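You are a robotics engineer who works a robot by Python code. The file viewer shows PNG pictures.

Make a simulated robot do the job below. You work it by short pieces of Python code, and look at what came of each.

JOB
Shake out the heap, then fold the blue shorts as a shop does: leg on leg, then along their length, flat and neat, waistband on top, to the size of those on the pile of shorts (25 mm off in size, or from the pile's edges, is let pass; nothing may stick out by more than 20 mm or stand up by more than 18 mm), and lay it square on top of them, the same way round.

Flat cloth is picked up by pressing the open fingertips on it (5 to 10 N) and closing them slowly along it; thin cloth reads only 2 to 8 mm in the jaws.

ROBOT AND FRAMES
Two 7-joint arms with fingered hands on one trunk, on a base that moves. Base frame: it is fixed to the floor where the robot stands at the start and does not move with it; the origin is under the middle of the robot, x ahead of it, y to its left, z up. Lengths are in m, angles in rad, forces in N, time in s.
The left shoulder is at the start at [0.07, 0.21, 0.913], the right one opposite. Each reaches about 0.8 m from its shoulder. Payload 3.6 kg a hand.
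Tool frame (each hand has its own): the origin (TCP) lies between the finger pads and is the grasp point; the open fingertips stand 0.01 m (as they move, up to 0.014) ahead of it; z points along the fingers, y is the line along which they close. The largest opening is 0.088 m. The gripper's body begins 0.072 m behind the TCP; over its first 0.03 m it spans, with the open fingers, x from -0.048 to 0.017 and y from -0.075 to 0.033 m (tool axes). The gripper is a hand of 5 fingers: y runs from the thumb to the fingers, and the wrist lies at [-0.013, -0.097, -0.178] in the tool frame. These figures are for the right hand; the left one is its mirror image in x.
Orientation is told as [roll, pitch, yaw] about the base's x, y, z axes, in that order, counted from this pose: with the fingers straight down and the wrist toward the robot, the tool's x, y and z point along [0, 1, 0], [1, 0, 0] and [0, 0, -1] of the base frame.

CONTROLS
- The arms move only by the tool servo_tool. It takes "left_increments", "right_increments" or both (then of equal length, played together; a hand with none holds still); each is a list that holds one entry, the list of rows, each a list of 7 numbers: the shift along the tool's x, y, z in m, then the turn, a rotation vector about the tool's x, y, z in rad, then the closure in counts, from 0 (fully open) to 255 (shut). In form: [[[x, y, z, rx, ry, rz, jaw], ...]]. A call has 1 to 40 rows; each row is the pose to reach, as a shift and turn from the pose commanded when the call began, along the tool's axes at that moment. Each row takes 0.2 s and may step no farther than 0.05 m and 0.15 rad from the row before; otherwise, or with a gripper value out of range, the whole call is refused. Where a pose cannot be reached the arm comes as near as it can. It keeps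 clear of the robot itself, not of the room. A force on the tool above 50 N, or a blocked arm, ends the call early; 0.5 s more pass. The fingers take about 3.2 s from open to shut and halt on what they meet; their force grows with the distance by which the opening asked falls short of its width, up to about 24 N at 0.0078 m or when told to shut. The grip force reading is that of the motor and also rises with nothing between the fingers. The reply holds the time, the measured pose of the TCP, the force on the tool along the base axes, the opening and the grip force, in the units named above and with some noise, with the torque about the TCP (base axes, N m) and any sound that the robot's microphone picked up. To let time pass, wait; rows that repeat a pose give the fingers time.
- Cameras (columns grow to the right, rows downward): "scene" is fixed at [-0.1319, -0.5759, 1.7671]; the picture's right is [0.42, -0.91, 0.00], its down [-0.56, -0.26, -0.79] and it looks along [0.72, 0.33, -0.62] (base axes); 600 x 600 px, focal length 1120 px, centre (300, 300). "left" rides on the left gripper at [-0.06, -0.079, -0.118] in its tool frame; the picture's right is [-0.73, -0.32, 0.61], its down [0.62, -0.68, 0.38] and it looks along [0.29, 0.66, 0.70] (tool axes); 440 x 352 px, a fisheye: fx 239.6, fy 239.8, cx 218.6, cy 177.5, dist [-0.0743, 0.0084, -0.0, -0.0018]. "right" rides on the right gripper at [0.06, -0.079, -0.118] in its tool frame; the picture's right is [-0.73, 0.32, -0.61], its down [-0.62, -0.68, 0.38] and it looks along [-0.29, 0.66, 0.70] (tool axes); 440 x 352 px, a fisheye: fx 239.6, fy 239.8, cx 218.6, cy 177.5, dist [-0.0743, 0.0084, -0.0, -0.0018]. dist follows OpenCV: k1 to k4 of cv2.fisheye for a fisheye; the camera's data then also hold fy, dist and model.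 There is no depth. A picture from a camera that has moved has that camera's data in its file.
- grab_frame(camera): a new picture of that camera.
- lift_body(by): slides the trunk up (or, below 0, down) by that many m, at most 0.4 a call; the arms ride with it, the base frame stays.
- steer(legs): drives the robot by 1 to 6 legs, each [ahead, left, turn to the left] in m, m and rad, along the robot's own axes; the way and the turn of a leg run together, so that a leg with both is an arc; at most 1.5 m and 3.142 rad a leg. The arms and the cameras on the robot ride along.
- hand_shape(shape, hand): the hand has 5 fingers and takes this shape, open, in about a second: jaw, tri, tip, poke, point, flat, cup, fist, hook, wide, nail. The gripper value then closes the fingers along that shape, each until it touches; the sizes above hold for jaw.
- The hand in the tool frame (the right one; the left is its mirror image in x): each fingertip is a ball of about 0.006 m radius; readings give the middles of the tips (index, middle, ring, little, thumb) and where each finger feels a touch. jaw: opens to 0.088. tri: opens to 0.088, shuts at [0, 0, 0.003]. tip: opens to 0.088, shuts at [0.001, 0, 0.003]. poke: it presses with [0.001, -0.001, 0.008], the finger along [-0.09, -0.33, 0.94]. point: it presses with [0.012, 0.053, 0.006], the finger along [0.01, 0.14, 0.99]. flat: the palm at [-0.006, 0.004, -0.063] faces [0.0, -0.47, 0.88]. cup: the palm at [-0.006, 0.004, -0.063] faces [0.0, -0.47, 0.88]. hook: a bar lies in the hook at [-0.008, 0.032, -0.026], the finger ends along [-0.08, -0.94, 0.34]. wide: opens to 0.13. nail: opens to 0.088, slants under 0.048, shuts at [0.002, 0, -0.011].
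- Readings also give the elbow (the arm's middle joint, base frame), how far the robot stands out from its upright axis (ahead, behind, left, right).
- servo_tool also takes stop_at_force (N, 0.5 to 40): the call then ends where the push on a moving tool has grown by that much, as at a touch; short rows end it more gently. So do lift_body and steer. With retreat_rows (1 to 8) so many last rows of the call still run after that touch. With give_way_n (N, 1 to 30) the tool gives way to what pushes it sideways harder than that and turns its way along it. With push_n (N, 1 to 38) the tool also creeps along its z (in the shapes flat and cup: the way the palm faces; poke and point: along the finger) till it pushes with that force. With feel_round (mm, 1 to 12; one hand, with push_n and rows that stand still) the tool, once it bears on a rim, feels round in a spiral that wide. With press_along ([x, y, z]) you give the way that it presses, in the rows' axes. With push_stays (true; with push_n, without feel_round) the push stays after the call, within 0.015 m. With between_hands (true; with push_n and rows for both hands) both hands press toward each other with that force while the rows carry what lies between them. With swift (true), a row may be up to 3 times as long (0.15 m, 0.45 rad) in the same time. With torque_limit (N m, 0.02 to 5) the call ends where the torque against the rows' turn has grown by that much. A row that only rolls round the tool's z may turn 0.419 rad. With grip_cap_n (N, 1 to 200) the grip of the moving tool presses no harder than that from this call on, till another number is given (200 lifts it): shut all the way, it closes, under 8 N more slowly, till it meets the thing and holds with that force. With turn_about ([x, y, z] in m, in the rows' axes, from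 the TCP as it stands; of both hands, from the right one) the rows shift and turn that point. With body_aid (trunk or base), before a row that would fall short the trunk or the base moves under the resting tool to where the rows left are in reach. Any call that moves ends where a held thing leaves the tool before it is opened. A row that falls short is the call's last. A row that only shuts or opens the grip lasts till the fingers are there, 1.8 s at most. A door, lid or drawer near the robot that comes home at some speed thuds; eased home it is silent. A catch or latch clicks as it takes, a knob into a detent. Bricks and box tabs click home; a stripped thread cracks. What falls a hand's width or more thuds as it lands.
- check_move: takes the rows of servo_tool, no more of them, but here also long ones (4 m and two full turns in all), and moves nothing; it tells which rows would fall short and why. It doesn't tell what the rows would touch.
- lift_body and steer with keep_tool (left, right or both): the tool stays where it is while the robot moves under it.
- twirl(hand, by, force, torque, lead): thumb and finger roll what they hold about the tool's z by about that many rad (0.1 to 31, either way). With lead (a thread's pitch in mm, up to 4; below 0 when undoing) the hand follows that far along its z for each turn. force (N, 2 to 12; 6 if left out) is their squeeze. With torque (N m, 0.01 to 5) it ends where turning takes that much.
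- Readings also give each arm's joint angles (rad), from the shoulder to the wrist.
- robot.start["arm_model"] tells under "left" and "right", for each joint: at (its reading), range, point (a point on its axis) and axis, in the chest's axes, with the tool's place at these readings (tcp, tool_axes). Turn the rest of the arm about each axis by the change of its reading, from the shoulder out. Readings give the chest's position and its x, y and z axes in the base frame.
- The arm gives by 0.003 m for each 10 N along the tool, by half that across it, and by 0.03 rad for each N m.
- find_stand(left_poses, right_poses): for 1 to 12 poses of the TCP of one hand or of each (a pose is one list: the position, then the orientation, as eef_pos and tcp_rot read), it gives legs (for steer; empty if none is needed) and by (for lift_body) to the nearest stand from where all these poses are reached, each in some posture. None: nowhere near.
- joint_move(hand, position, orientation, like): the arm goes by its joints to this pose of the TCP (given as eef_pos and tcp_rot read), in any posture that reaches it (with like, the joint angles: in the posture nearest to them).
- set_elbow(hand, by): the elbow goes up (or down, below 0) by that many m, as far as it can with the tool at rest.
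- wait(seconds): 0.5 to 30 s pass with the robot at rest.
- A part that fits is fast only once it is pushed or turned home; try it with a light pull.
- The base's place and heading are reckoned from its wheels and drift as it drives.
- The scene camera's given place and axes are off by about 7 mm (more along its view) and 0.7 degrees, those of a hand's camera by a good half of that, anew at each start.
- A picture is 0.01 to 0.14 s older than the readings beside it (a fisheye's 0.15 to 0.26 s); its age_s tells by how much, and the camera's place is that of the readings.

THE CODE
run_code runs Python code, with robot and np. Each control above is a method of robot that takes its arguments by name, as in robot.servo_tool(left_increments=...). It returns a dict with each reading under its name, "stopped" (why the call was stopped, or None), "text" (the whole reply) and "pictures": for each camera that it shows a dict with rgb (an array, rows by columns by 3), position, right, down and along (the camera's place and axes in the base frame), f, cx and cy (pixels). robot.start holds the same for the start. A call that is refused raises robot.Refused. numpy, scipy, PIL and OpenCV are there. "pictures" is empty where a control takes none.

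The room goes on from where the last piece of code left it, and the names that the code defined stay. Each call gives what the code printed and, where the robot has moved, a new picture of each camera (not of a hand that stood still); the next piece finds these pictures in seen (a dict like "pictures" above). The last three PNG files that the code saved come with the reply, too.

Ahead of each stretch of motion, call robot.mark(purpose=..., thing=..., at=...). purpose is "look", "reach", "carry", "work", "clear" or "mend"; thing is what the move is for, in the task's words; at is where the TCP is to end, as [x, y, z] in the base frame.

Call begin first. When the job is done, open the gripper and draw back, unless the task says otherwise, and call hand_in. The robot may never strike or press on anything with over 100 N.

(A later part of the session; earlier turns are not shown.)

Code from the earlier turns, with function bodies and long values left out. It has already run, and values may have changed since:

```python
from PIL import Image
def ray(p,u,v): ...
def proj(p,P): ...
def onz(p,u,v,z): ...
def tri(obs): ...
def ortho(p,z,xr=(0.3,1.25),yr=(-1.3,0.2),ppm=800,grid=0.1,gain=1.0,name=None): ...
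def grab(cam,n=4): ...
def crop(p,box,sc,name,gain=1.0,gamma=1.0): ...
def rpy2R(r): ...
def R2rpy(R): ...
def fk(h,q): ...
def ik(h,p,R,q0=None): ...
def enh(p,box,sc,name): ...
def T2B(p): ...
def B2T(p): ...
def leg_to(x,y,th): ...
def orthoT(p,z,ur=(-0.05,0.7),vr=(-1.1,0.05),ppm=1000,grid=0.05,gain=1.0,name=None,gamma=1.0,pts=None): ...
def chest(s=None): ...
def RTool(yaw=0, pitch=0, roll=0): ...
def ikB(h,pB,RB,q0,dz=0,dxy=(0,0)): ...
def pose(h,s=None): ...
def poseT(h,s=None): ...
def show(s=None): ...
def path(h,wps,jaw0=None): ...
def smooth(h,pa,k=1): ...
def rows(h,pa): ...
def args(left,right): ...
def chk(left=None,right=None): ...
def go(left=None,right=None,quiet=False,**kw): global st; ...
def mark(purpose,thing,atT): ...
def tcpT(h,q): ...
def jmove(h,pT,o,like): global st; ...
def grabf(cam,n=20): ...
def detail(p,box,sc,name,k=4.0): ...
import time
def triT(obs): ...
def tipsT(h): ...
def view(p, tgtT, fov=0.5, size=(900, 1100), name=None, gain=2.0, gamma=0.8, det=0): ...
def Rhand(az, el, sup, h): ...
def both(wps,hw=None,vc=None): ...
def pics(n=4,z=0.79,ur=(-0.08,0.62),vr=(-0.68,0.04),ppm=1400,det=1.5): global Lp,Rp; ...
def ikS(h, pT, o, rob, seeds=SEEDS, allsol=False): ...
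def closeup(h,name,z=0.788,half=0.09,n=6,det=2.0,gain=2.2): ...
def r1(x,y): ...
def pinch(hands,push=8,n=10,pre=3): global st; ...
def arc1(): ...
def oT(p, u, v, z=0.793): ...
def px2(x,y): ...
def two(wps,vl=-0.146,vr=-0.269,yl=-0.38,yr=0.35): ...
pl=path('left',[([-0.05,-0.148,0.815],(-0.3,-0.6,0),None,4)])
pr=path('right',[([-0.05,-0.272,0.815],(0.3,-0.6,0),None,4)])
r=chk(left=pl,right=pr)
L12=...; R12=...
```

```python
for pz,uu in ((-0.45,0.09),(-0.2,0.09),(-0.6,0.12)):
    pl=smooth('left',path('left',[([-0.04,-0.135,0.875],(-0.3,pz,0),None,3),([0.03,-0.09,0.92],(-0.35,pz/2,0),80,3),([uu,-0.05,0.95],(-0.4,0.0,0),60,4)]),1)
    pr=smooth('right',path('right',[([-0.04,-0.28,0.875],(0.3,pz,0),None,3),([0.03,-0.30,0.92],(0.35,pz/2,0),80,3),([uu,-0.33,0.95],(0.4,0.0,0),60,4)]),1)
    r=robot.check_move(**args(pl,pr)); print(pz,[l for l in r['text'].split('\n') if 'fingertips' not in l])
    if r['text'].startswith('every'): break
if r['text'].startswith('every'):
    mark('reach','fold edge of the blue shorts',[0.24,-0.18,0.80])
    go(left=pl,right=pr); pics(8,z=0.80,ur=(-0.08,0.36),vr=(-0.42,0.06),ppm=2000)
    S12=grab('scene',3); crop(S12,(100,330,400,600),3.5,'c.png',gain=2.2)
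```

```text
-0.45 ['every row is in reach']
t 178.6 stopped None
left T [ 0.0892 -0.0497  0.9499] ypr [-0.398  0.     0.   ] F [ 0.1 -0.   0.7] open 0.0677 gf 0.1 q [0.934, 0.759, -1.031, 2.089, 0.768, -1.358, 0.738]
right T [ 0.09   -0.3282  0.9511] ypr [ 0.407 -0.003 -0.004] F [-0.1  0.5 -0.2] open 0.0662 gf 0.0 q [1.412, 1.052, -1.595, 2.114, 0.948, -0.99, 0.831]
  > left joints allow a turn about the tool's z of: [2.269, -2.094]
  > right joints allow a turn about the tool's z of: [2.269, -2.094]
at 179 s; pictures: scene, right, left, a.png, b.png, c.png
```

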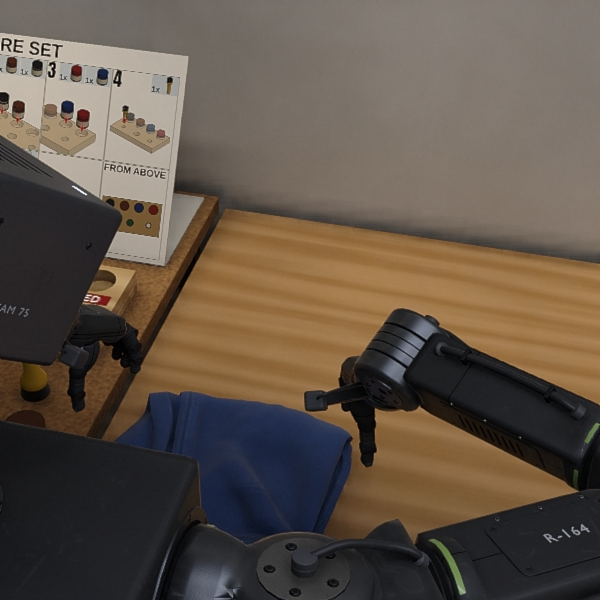

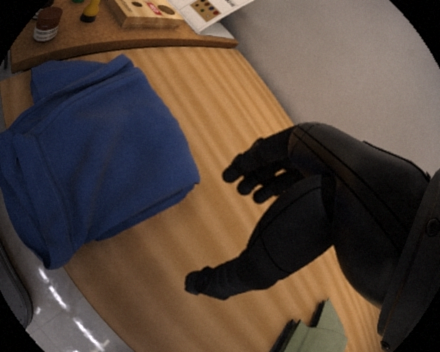

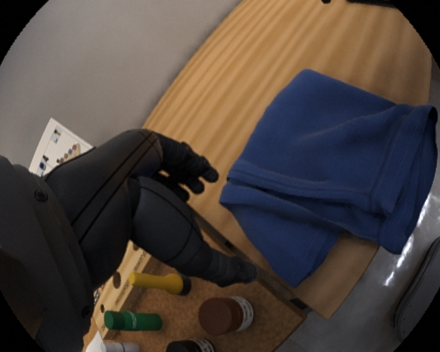

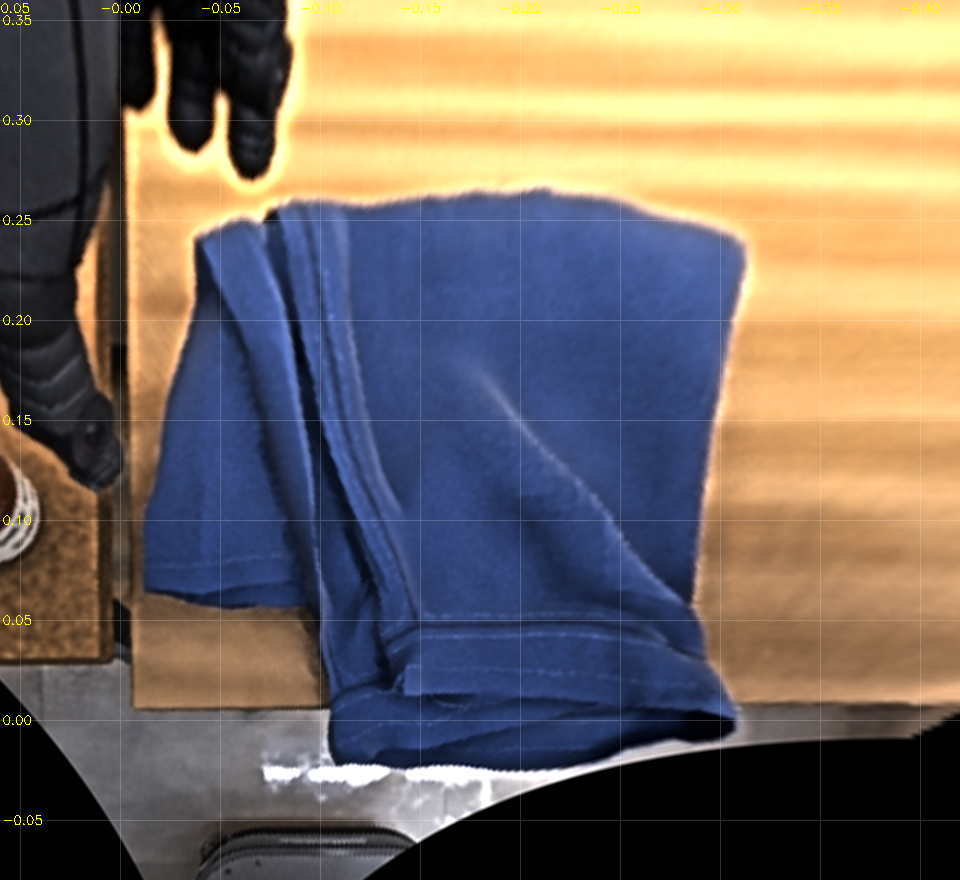

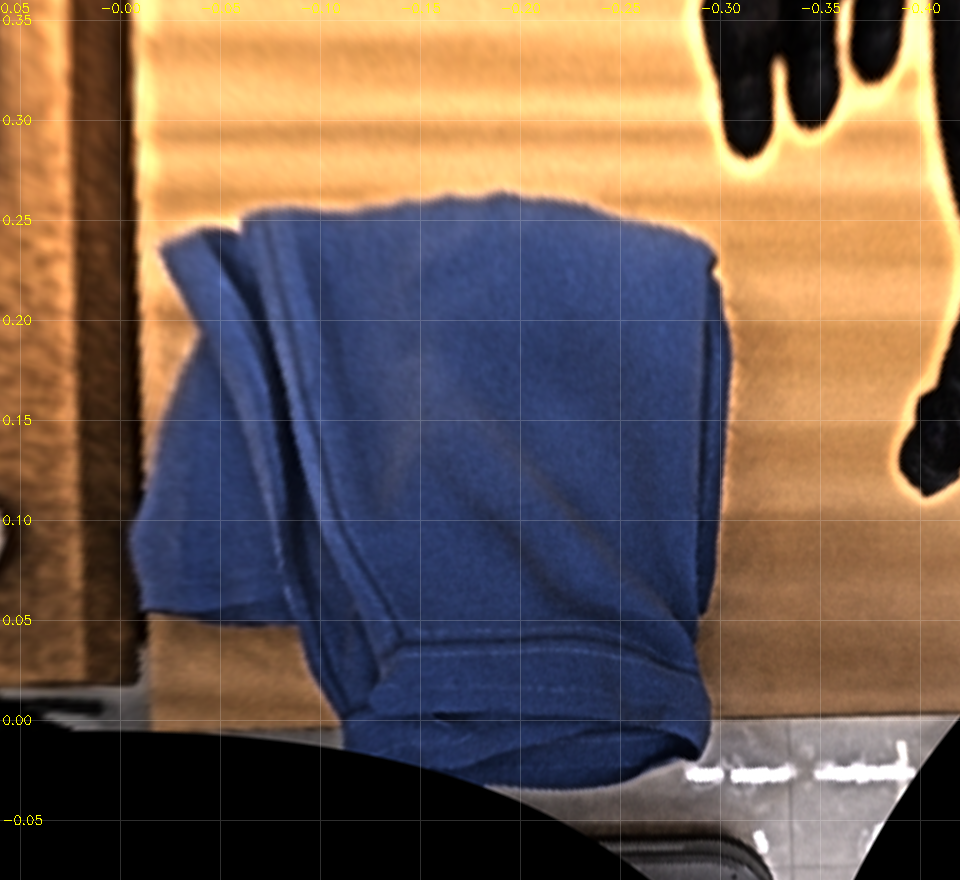

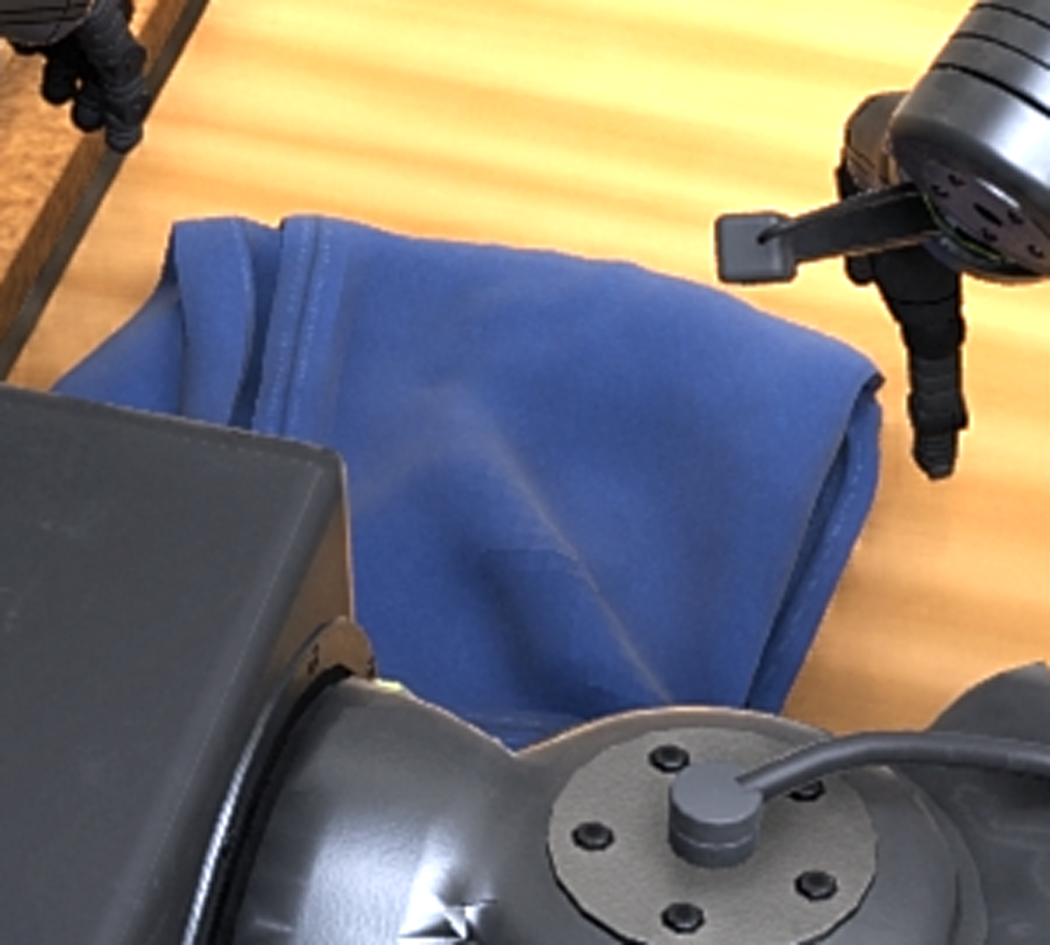

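```python
L18,R18,S18=Lp,Rp,S12
PA=0.075; e1=np.array([np.cos(PA),np.sin(PA),0]); e2=np.array([-np.sin(PA),np.cos(PA),0]); F0=np.array([0.07,-0.89,0])
def PP(a,b,z): return F0+a*e1+b*e2+np.array([0,0,z])
YP=-np.pi/2+PA
t0=time.time()
for rob in [(-0.23,-0.365,-0.75,1.19),(-0.2,-0.36,-0.9,1.19),(-0.19,-0.33,-1.05,1.19),(-0.25,-0.42,-0.75,1.19)]:
  for yl,yr in ((-0.1,0.15),):
    out=[]
    for b,z,p in ((0.32,1.08,-0.45),(0.2,0.96,-0.2),(0.04,0.83,0.1),(0.0,0.85,0.0)):
        l=ikS('left',PP(0.218,b,z),(YP+yl,p,0),rob); r=ikS('right',PP(0.03,b,z),(YP+yr,p,0),rob)
        out.append((round(float(l[1]),3),round(float(r[1]),3)))
    print(rob,yl,yr,out,l[0].round(1),r[0].round(1))
print(time.time()-t0)
```

```text
(-0.23, -0.365, -0.75, 1.19) -0.1 0.15 [(0.0, 0.02), (0.0, 0.0), (0.019, 0.0), (0.032, 0.0)] [ 1.2 -0.2 -0.7  0.2  1.  -0.8 -0.7] [ 1.3  0.5 -1.7  1.5  0.7 -1.4  1.8]
(-0.2, -0.36, -0.9, 1.19) -0.1 0.15 [(0.0, 0.022), (0.0, 0.0), (0.0, 0.0), (0.0, 0.0)] [ 1.1 -0.1 -0.4  0.4  0.7 -0.9 -0.6] [ 1.2  0.4 -1.6  1.4  0.6 -1.4  1.6]
(-0.19, -0.33, -1.05, 1.19) -0.1 0.15 [(0.0, 0.02), (0.0, 0.0), (0.0, 0.0), (0.0, 0.0)] [ 1.   0.1 -0.4  0.6  0.7 -1.  -0.5] [ 1.   0.1 -1.2  1.2  0.3 -1.4  1.2]
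(-0.25, -0.42, -0.75, 1.19) -0.1 0.15 [(0.0, 0.046), (0.0, 0.0), (0.0, 0.0), (0.007, 0.0)] [ 1.2 -0.1 -0.7  0.2  1.1 -0.9 -0.8] [ 1.4  0.4 -1.9  1.5  0.8 -1.4  2. ]
2.570777177810669
at 179 s; pictures: none, as the robot has not moved
```

```python
t0=time.time()
for rob in [(-0.2,-0.33,-0.95,1.19),(-0.18,-0.28,-1.1,1.19),(-0.19,-0.30,-1.1,1.19),(-0.21,-0.31,-1.0,1.19)]:
  for yl,yr in ((-0.1,0.2),):
    out=[]
    for b,z,p in ((0.30,1.06,-0.45),(0.30,1.06,-0.75),(0.2,0.96,-0.3),(0.045,0.83,0.1),(0.01,0.84,-0.05)):
        l=ikS('left',PP(0.218,b,z),(YP+yl,p,0),rob); r=ikS('right',PP(0.03,b,z),(YP+yr,p,0),rob)
        out.append((round(float(l[1]),3),round(float(r[1]),3)))
        if p==-0.75: qq=r[0].round(1)
    print(rob,yl,yr,out,qq)
print(time.time()-t0)
```

```text
(-0.2, -0.33, -0.95, 1.19) -0.1 0.2 [(0.0, 0.011), (0.0, 0.022), (0.0, 0.0), (0.0, 0.0), (0.0, 0.0)] [-0.1 -0.4 -1.2  2.1 -1.6 -1.4  0.7]
(-0.18, -0.28, -1.1, 1.19) -0.1 0.2 [(0.0, 0.0), (0.0, 0.011), (0.0, 0.0), (0.0, 0.0), (0.002, 0.0)] [-0.  -0.4 -1.1  2.1 -1.4 -1.4  0.7]
(-0.19, -0.3, -1.1, 1.19) -0.1 0.2 [(0.0, 0.009), (0.0, 0.017), (0.0, 0.0), (0.0, 0.0), (0.0, 0.0)] [-0.  -0.4 -1.2  2.1 -1.4 -1.4  0.7]
(-0.21, -0.31, -1.0, 1.19) -0.1 0.2 [(0.0, 0.009), (0.0, 0.023), (0.0, 0.0), (0.002, 0.0), (0.009, 0.0)] [-0.  -0.4 -1.1  2.1 -1.5 -1.4  0.7]
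3.100931167602539
at 179 s; pictures: none, as the robot has not moved
```

```python
pl=smooth('left',path('left',[([0.20,-0.078,0.91],(-0.2,-0.05,0),70,4),([0.228,-0.083,0.865],(-0.1,-0.07,0),70,3)]),1)
pr=smooth('right',path('right',[([0.19,-0.28,0.91],(0.2,-0.05,0),70,4),([0.222,-0.266,0.865],(0.1,-0.07,0),70,3)]),1)
r=chk(left=pl,right=pr)
if r['text'].startswith('every'):
    mark('reach','fold edge of the blue shorts',[0.225,-0.175,0.79])
    go(left=pl,right=pr)
    L19=closeup('left','a.png',z=0.81,half=0.11,gain=1.9); R19=closeup('right','b.png',z=0.81,half=0.11,gain=2.0)
```

```text
every row is in reach
left fingertips at the last pose, as now bent (base frame): [[0.782, -0.037, 0.864], [0.782, -0.022, 0.865], [0.78, -0.009, 0.868], [0.779, 0.004, 0.88], [0.703, -0.039, 0.86]]
right fingertips at the last pose, as now bent (base frame): [[0.808, -0.201, 0.863], [0.812, -0.216, 0.864], [0.816, -0.228, 0.867], [0.817, -0.24, 0.878], [0.733, -0.228, 0.859]]
t 181.0 stopped None
left T [ 0.2284 -0.0825  0.8645] ypr [-0.099 -0.066  0.005] F [0.5 0.6 0.9] open 0.0648 gf 0.1 q [1.033, 0.41, -1.239, 1.396, 0.515, -1.101, 0.932]
right T [ 0.222  -0.2667  0.8637] ypr [ 0.098 -0.066 -0.003] F [-0.1  0.2 -0.1] open 0.0636 gf 0.0 q [1.243, 0.56, -1.58, 1.48, 0.654, -0.963, 1.127]
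  > left joints allow a turn about the tool's z of: [1.571, -1.396]
  > right joints allow a turn about the tool's z of: [1.571, -0.524]
at 181 s; pictures: scene, right, left, a.png, b.png
```

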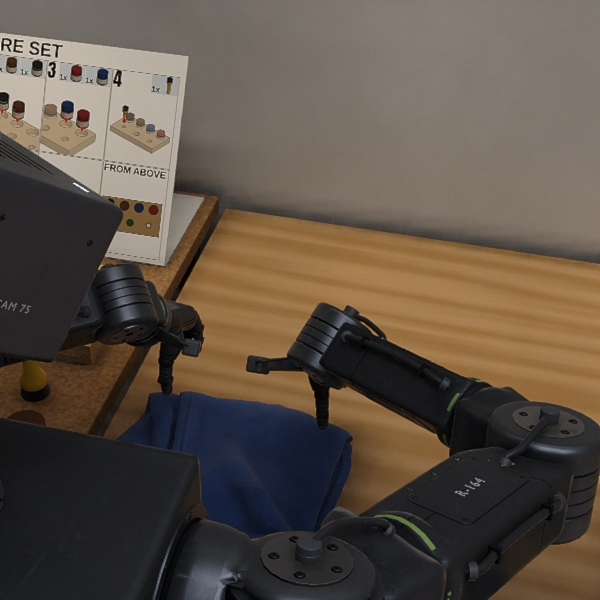

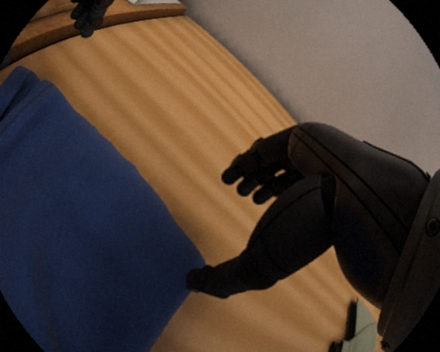

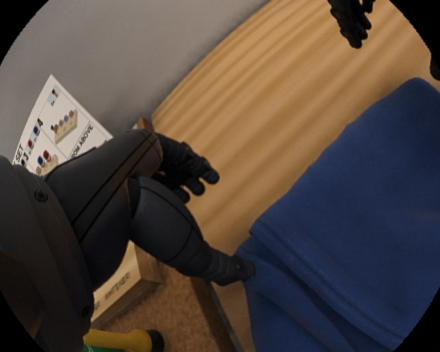

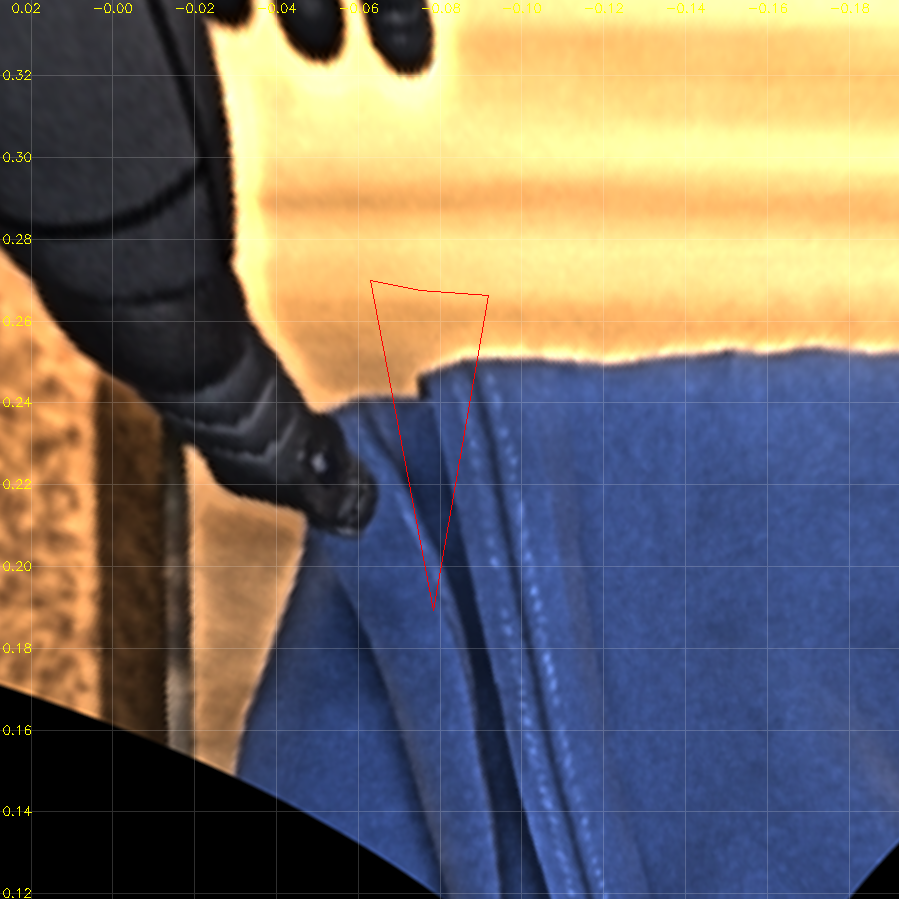

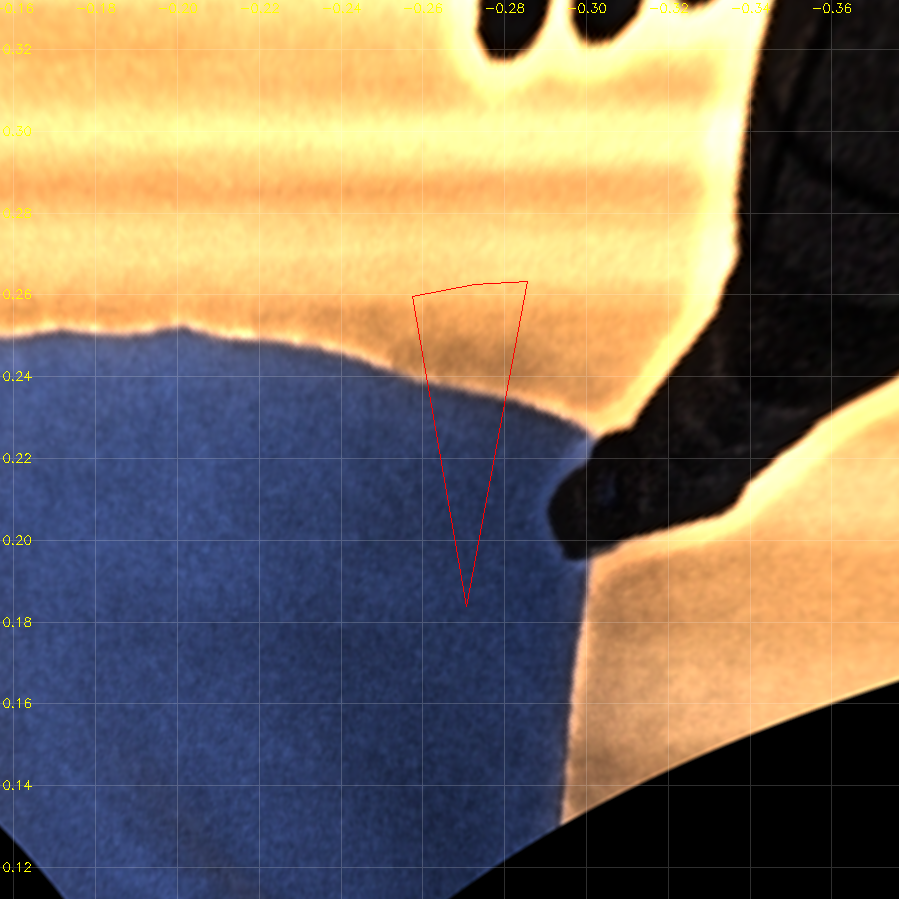

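```python
def o18(p,x,y): return oT(p,0.36-y/2000,0.06-x/2000,0.80)
print('junction',triT([o18(L18,418,622),o18(R18,402,637)]))
print('fold right corner',triT([o18(L18,747,245),o18(R18,716,258)]))
print('fold left corner',triT([o18(L18,197,240),o18(R18,161,246)]))
print('left half corner',triT([o18(L18,268,213),o18(R18,242,220)]))
print('band right end',triT([o18(L18,737,718),o18(R18,705,752)]))
print('hem outer corner',triT([o18(L18,144,590),o18(R18,143,610)]))
print('table corner',triT([o18(L18,134,708),o18(R18,152,730)]))
print('low views loop top',triT([(L12,775/2.5,240/2.5),(R12,575/2.5,490/2.5)]),'loop bottom',triT([(L12,825/2.5,400/2.5),(R12,540/2.5,590/2.5)]))
view(L12,[0.08,-0.22,0.80],fov=0.5,size=(1100,700),name='a.png',gain=2.2,det=1)
view(R12,[0.08,-0.18,0.80],fov=0.5,size=(1100,700),name='b.png',gain=2.4,det=1)
```

```text
junction (array([ 0.0434, -0.1462,  0.8096]), [0.0035, 0.0035])
fold right corner (array([ 0.2201, -0.2982,  0.8157]), [0.0022, 0.0022])
fold left corner (array([ 0.2198, -0.0414,  0.8205]), [0.001, 0.001])
left half corner (array([ 0.237 , -0.074 ,  0.8153]), [0.0012, 0.0012])
band right end (array([-0.0074, -0.2928,  0.819 ]), [0.0079, 0.0079])
hem outer corner (array([ 0.0592, -0.0133,  0.8032]), [0.0048, 0.0048])
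table corner (array([ 0.0008, -0.005 ,  0.7905]), [0.0057, 0.0057])
low views loop top (array([-0.0187, -0.2696,  0.8279]), [0.0, 0.0]) loop bottom (array([ 0.0794, -0.2967,  0.7392]), [0.0168, 0.0168])
at 181 s; pictures: a.png, b.png
```

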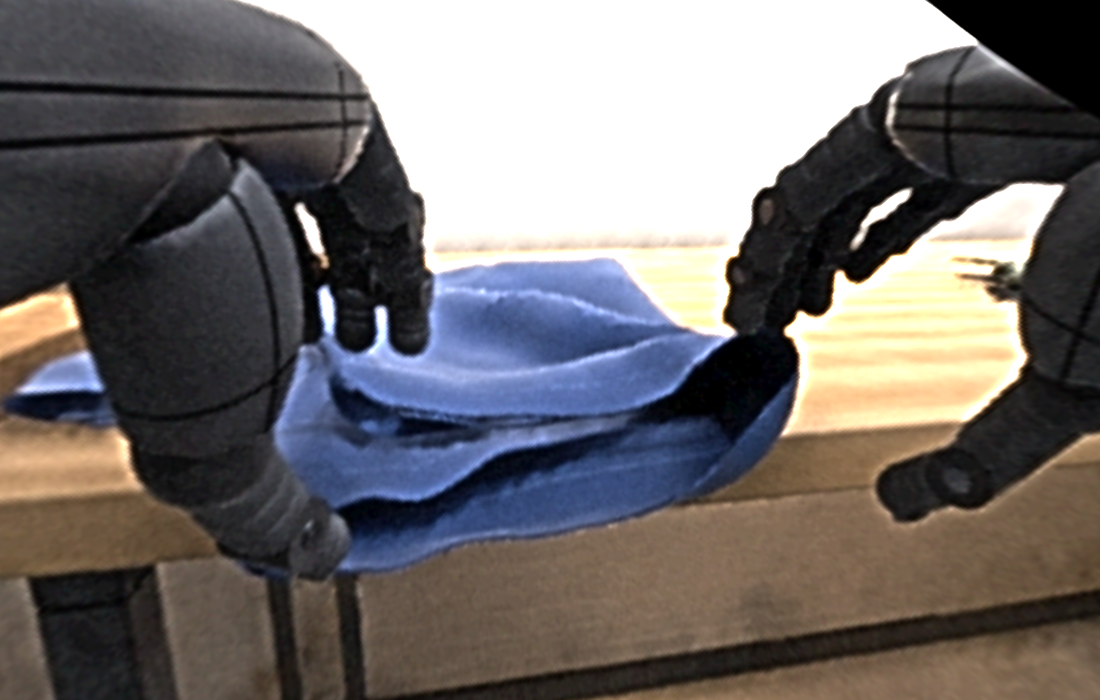

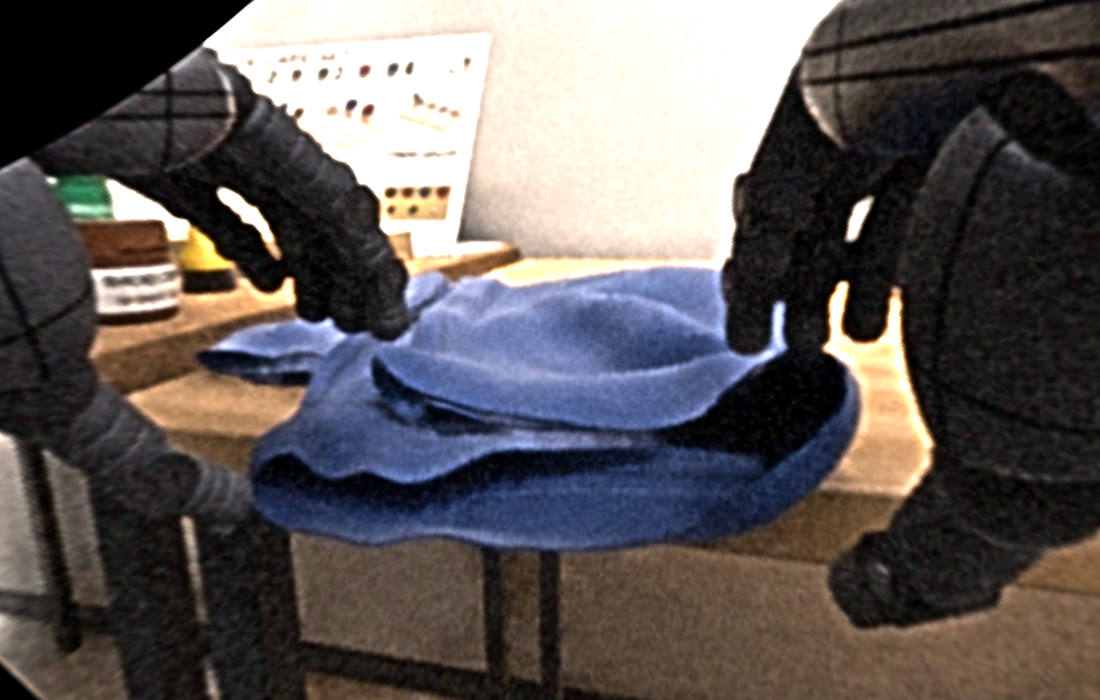

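```python
show()
pics(4,z=0.795,ur=(-0.08,0.36),vr=(-0.40,0.04),ppm=2000)
s=grabf('scene',2); Image.fromarray(s['rgb']).save('c.png')
print(tipsT('left'),tipsT('right'))
```

```text
t 181.0 stopped None
left T [ 0.2284 -0.0825  0.8645] ypr [-0.099 -0.066  0.005] F [0.5 0.6 0.9] open 0.0648 gf 0.1 q [1.033, 0.41, -1.239, 1.396, 0.515, -1.101, 0.932]
right T [ 0.222  -0.2667  0.8637] ypr [ 0.098 -0.066 -0.003] F [-0.1  0.2 -0.1] open 0.0636 gf 0.0 q [1.243, 0.56, -1.58, 1.48, 0.654, -0.963, 1.127]
  > left joints allow a turn about the tool's z of: [1.571, -1.396]
  > right joints allow a turn about the tool's z of: [1.571, -0.524]
[[ 0.2662 -0.0919  0.863 ]
 [ 0.2674 -0.0753  0.8638]
 [ 0.27   -0.0629  0.8675]
 [ 0.271  -0.0514  0.8792]
 [ 0.1893 -0.0784  0.8588]] [[ 0.2597 -0.2575  0.863 ]
 [ 0.2626 -0.2726  0.8636]
 [ 0.2632 -0.2856  0.8662]
 [ 0.2633 -0.2986  0.8777]
 [ 0.1838 -0.2707  0.8591]]
at 181 s; pictures: a.png, b.png, c.png
```

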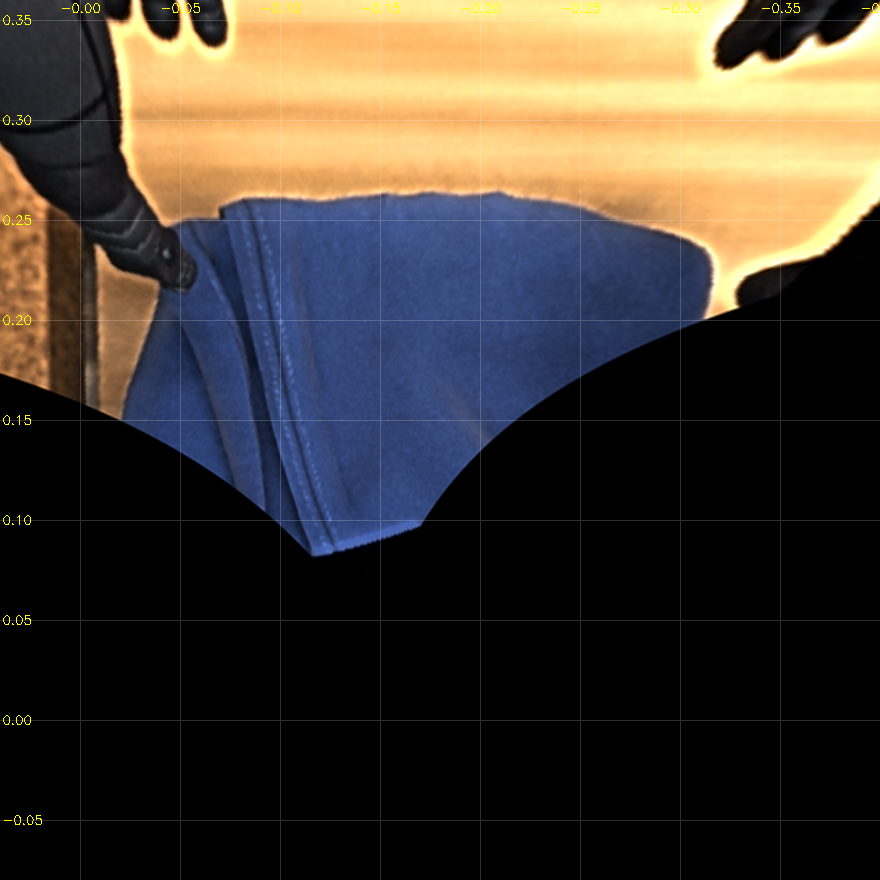

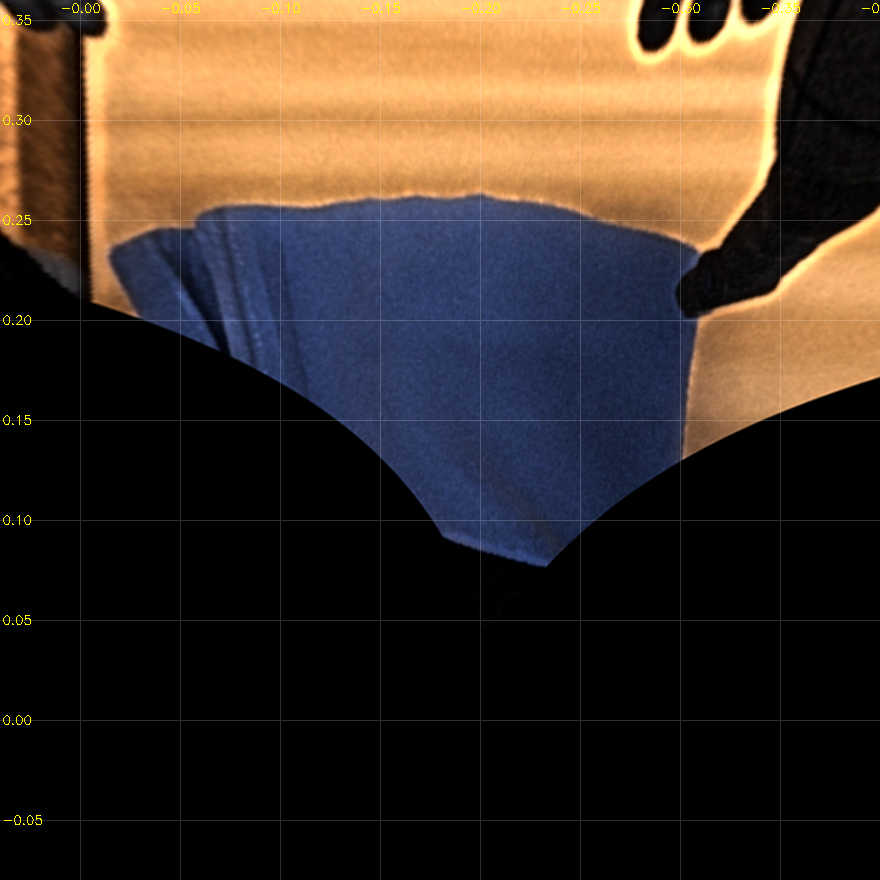

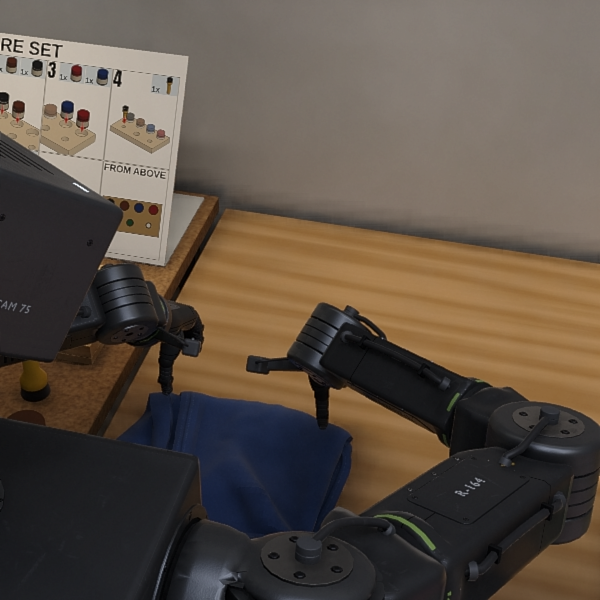

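```python
mark('reach','blue shorts (fold edge)',[0.228,-0.102,0.80])
L=path('left',[([0.228,-0.102,0.835],(-0.1,-0.06,0),70,3),([0.228,-0.102,0.799],None,70,4)])
R=path('right',[([0.218,-0.266,0.835],(0.1,-0.06,0),70,3),([0.218,-0.266,0.799],None,70,4)])
L=smooth('left',L,1);R=smooth('right',R,1)
r=chk(L,R)
go(L,R)
print(tipsT('left'),tipsT('right'))
view(grabf('left',4),[0.23,-0.11,0.80],fov=0.55,name='a.png',det=1.0);view(grabf('right',4),[0.22,-0.26,0.80],fov=0.55,name='b.png',det=1.0)
```

```text
every row is in reach
left fingertips at the last pose, as now bent (base frame): [[0.785, -0.057, 0.798], [0.783, -0.042, 0.799], [0.783, -0.029, 0.802], [0.782, -0.016, 0.814], [0.708, -0.058, 0.794]]
right fingertips at the last pose, as now bent (base frame): [[0.803, -0.201, 0.798], [0.808, -0.216, 0.799], [0.811, -0.228, 0.802], [0.814, -0.241, 0.813], [0.73, -0.228, 0.795]]
t 183.0 stopped None
left T [ 0.228  -0.1032  0.8005] ypr [-0.099 -0.058 -0.004] F [0.7 0.8 2.1] open 0.0644 gf 0.0 q [0.967, 0.307, -1.29, 1.211, 0.438, -0.963, 0.972]
right T [ 0.2186 -0.2659  0.8004] ypr [ 0.096 -0.063  0.005] F [-0.3  0.1  2.1] open 0.0633 gf 0.1 q [1.141, 0.506, -1.613, 1.351, 0.56, -0.843, 1.176]
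  > left joints allow a turn about the tool's z of: [1.222, -1.222]
  > right joints allow a turn about the tool's z of: [1.571, -0.524]
[[ 0.2657 -0.1126  0.7987]
 [ 0.2669 -0.096   0.7994]
 [ 0.2696 -0.0836  0.803 ]
 [ 0.2708 -0.072   0.8146]
 [ 0.1901 -0.0995  0.7957]] [[ 0.2563 -0.2567  0.7996]
 [ 0.2592 -0.2718  0.8001]
 [ 0.2598 -0.2848  0.8026]
 [ 0.2599 -0.2979  0.814 ]
 [ 0.1804 -0.2697  0.7959]]
at 183 s; pictures: scene, right, left, a.png, b.png
```

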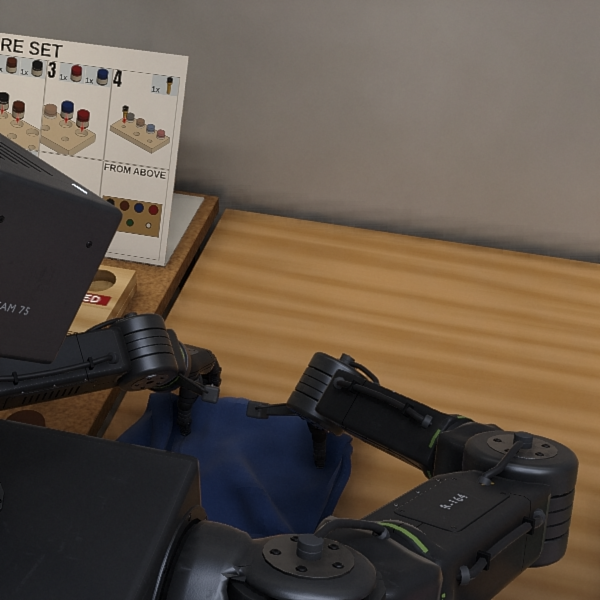

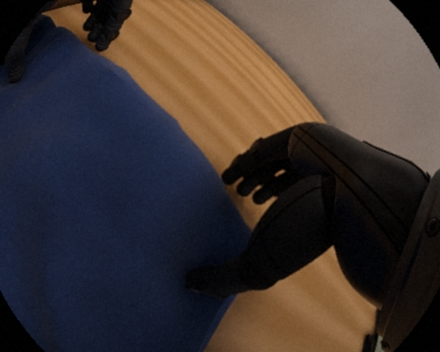

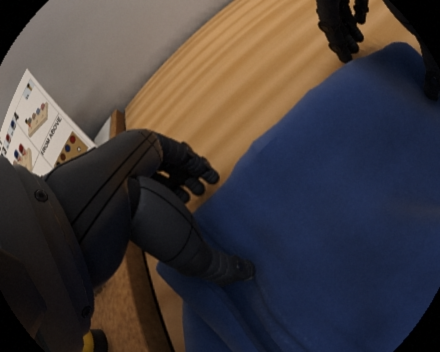

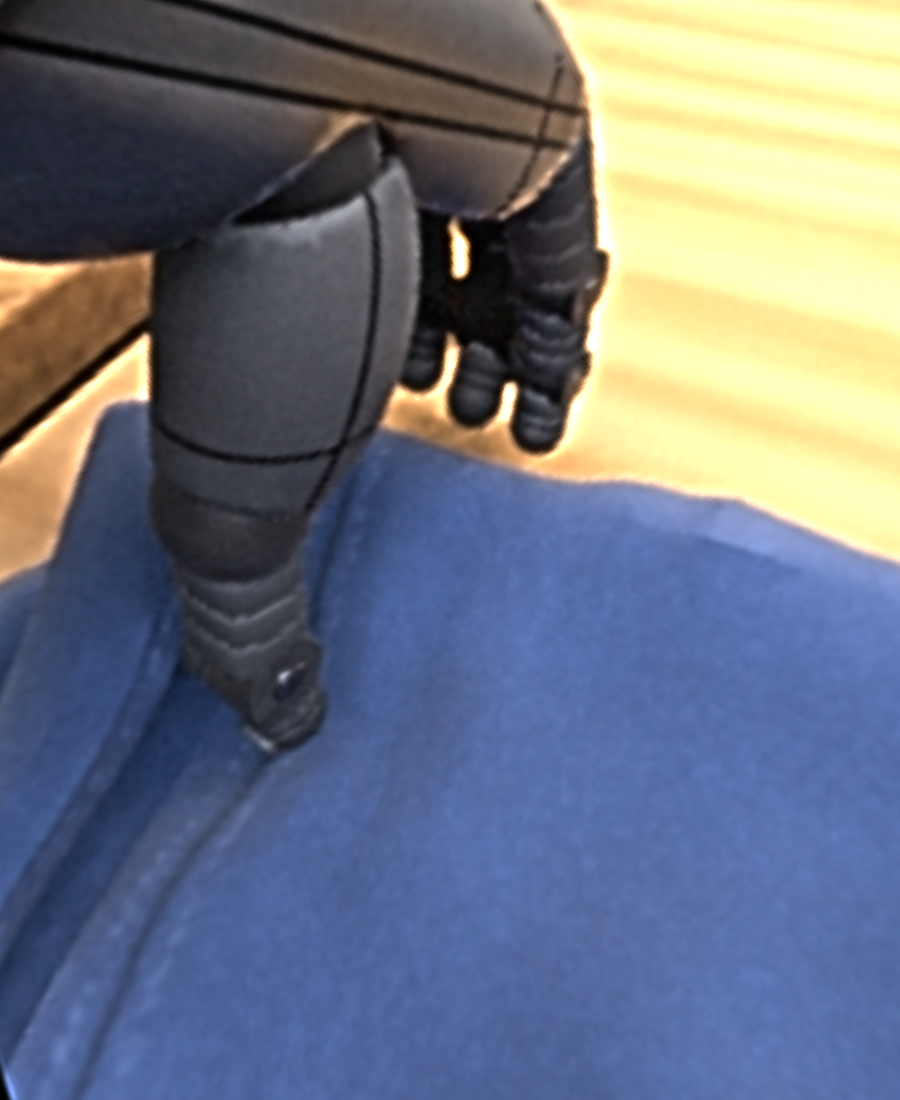

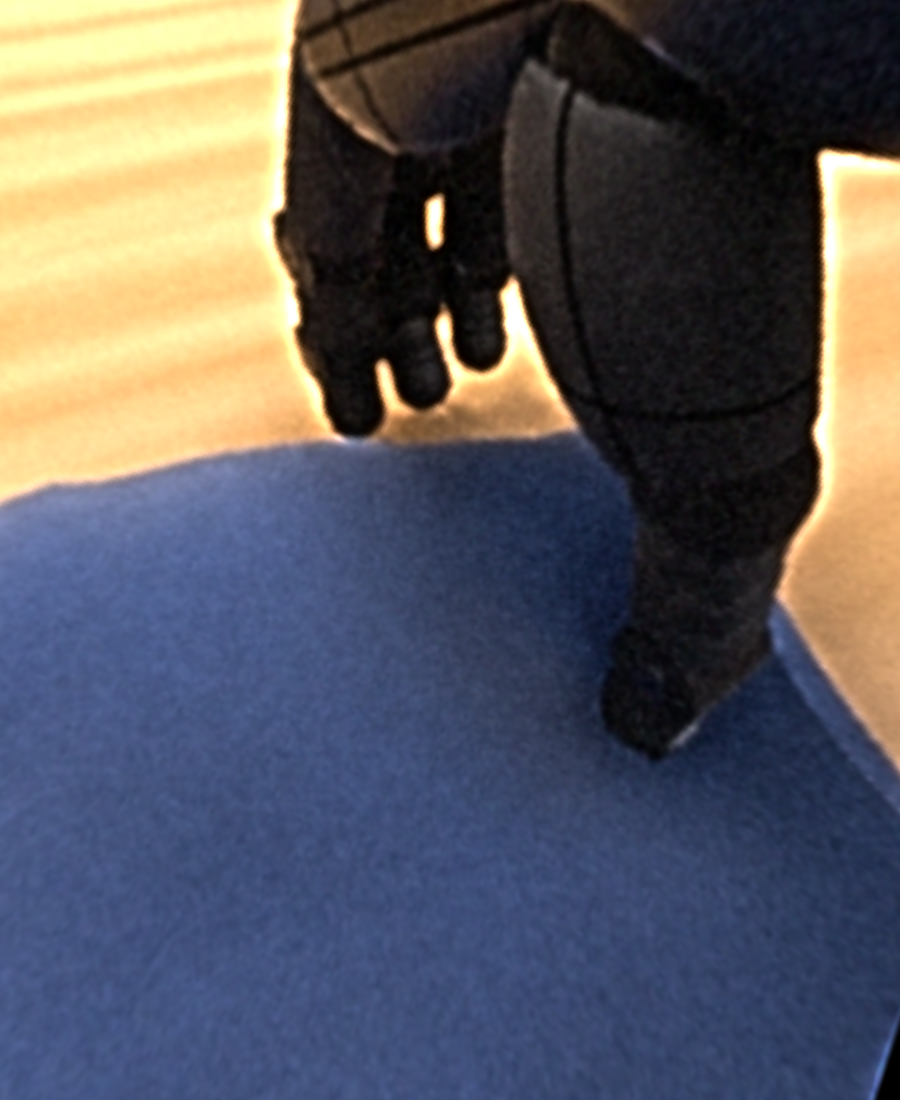

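```python
mark('reach','blue shorts (fold edge)',[0.228,-0.102,0.793])
pinch(['left','right'],push=8,n=12)
print(tipsT('left'),tipsT('right'))
view(grabf('left',4),[0.23,-0.11,0.80],fov=0.55,name='a.png',det=1.0);view(grabf('right',4),[0.22,-0.26,0.80],fov=0.55,name='b.png',det=1.0)
```

```text
0 None [(0.0141, 23.7, np.float64(0.7959)), (0.0118, 23.9, np.float64(0.7956))]
t 190.1 stopped None
left T [ 0.2277 -0.1038  0.7959] ypr [-0.103 -0.063 -0.005] F [-0.3 -0.7  8.1] open 0.0141 gf 23.7 q [0.958, 0.297, -1.288, 1.187, 0.431, -0.942, 0.967]
right T [ 0.218  -0.265   0.7956] ypr [ 0.1   -0.068  0.005] F [-0.3  1.2  8.7] open 0.0118 gf 23.9 q [1.129, 0.497, -1.611, 1.332, 0.55, -0.827, 1.175]
  > left joints allow a turn about the tool's z of: [1.222, -1.222]
  > right joints allow a turn about the tool's z of: [1.571, -0.524]
[[ 0.2439 -0.1095  0.7938]
 [ 0.2425 -0.0957  0.7952]
 [ 0.241  -0.0819  0.7954]
 [ 0.2415 -0.07    0.8059]
 [ 0.2236 -0.1052  0.7958]] [[ 0.2323 -0.2601  0.7938]
 [ 0.2308 -0.2722  0.7939]
 [ 0.2314 -0.2867  0.7949]
 [ 0.2308 -0.2995  0.8061]
 [ 0.2134 -0.2655  0.7955]]
at 190 s; pictures: scene, right, left, a.png, b.png
```

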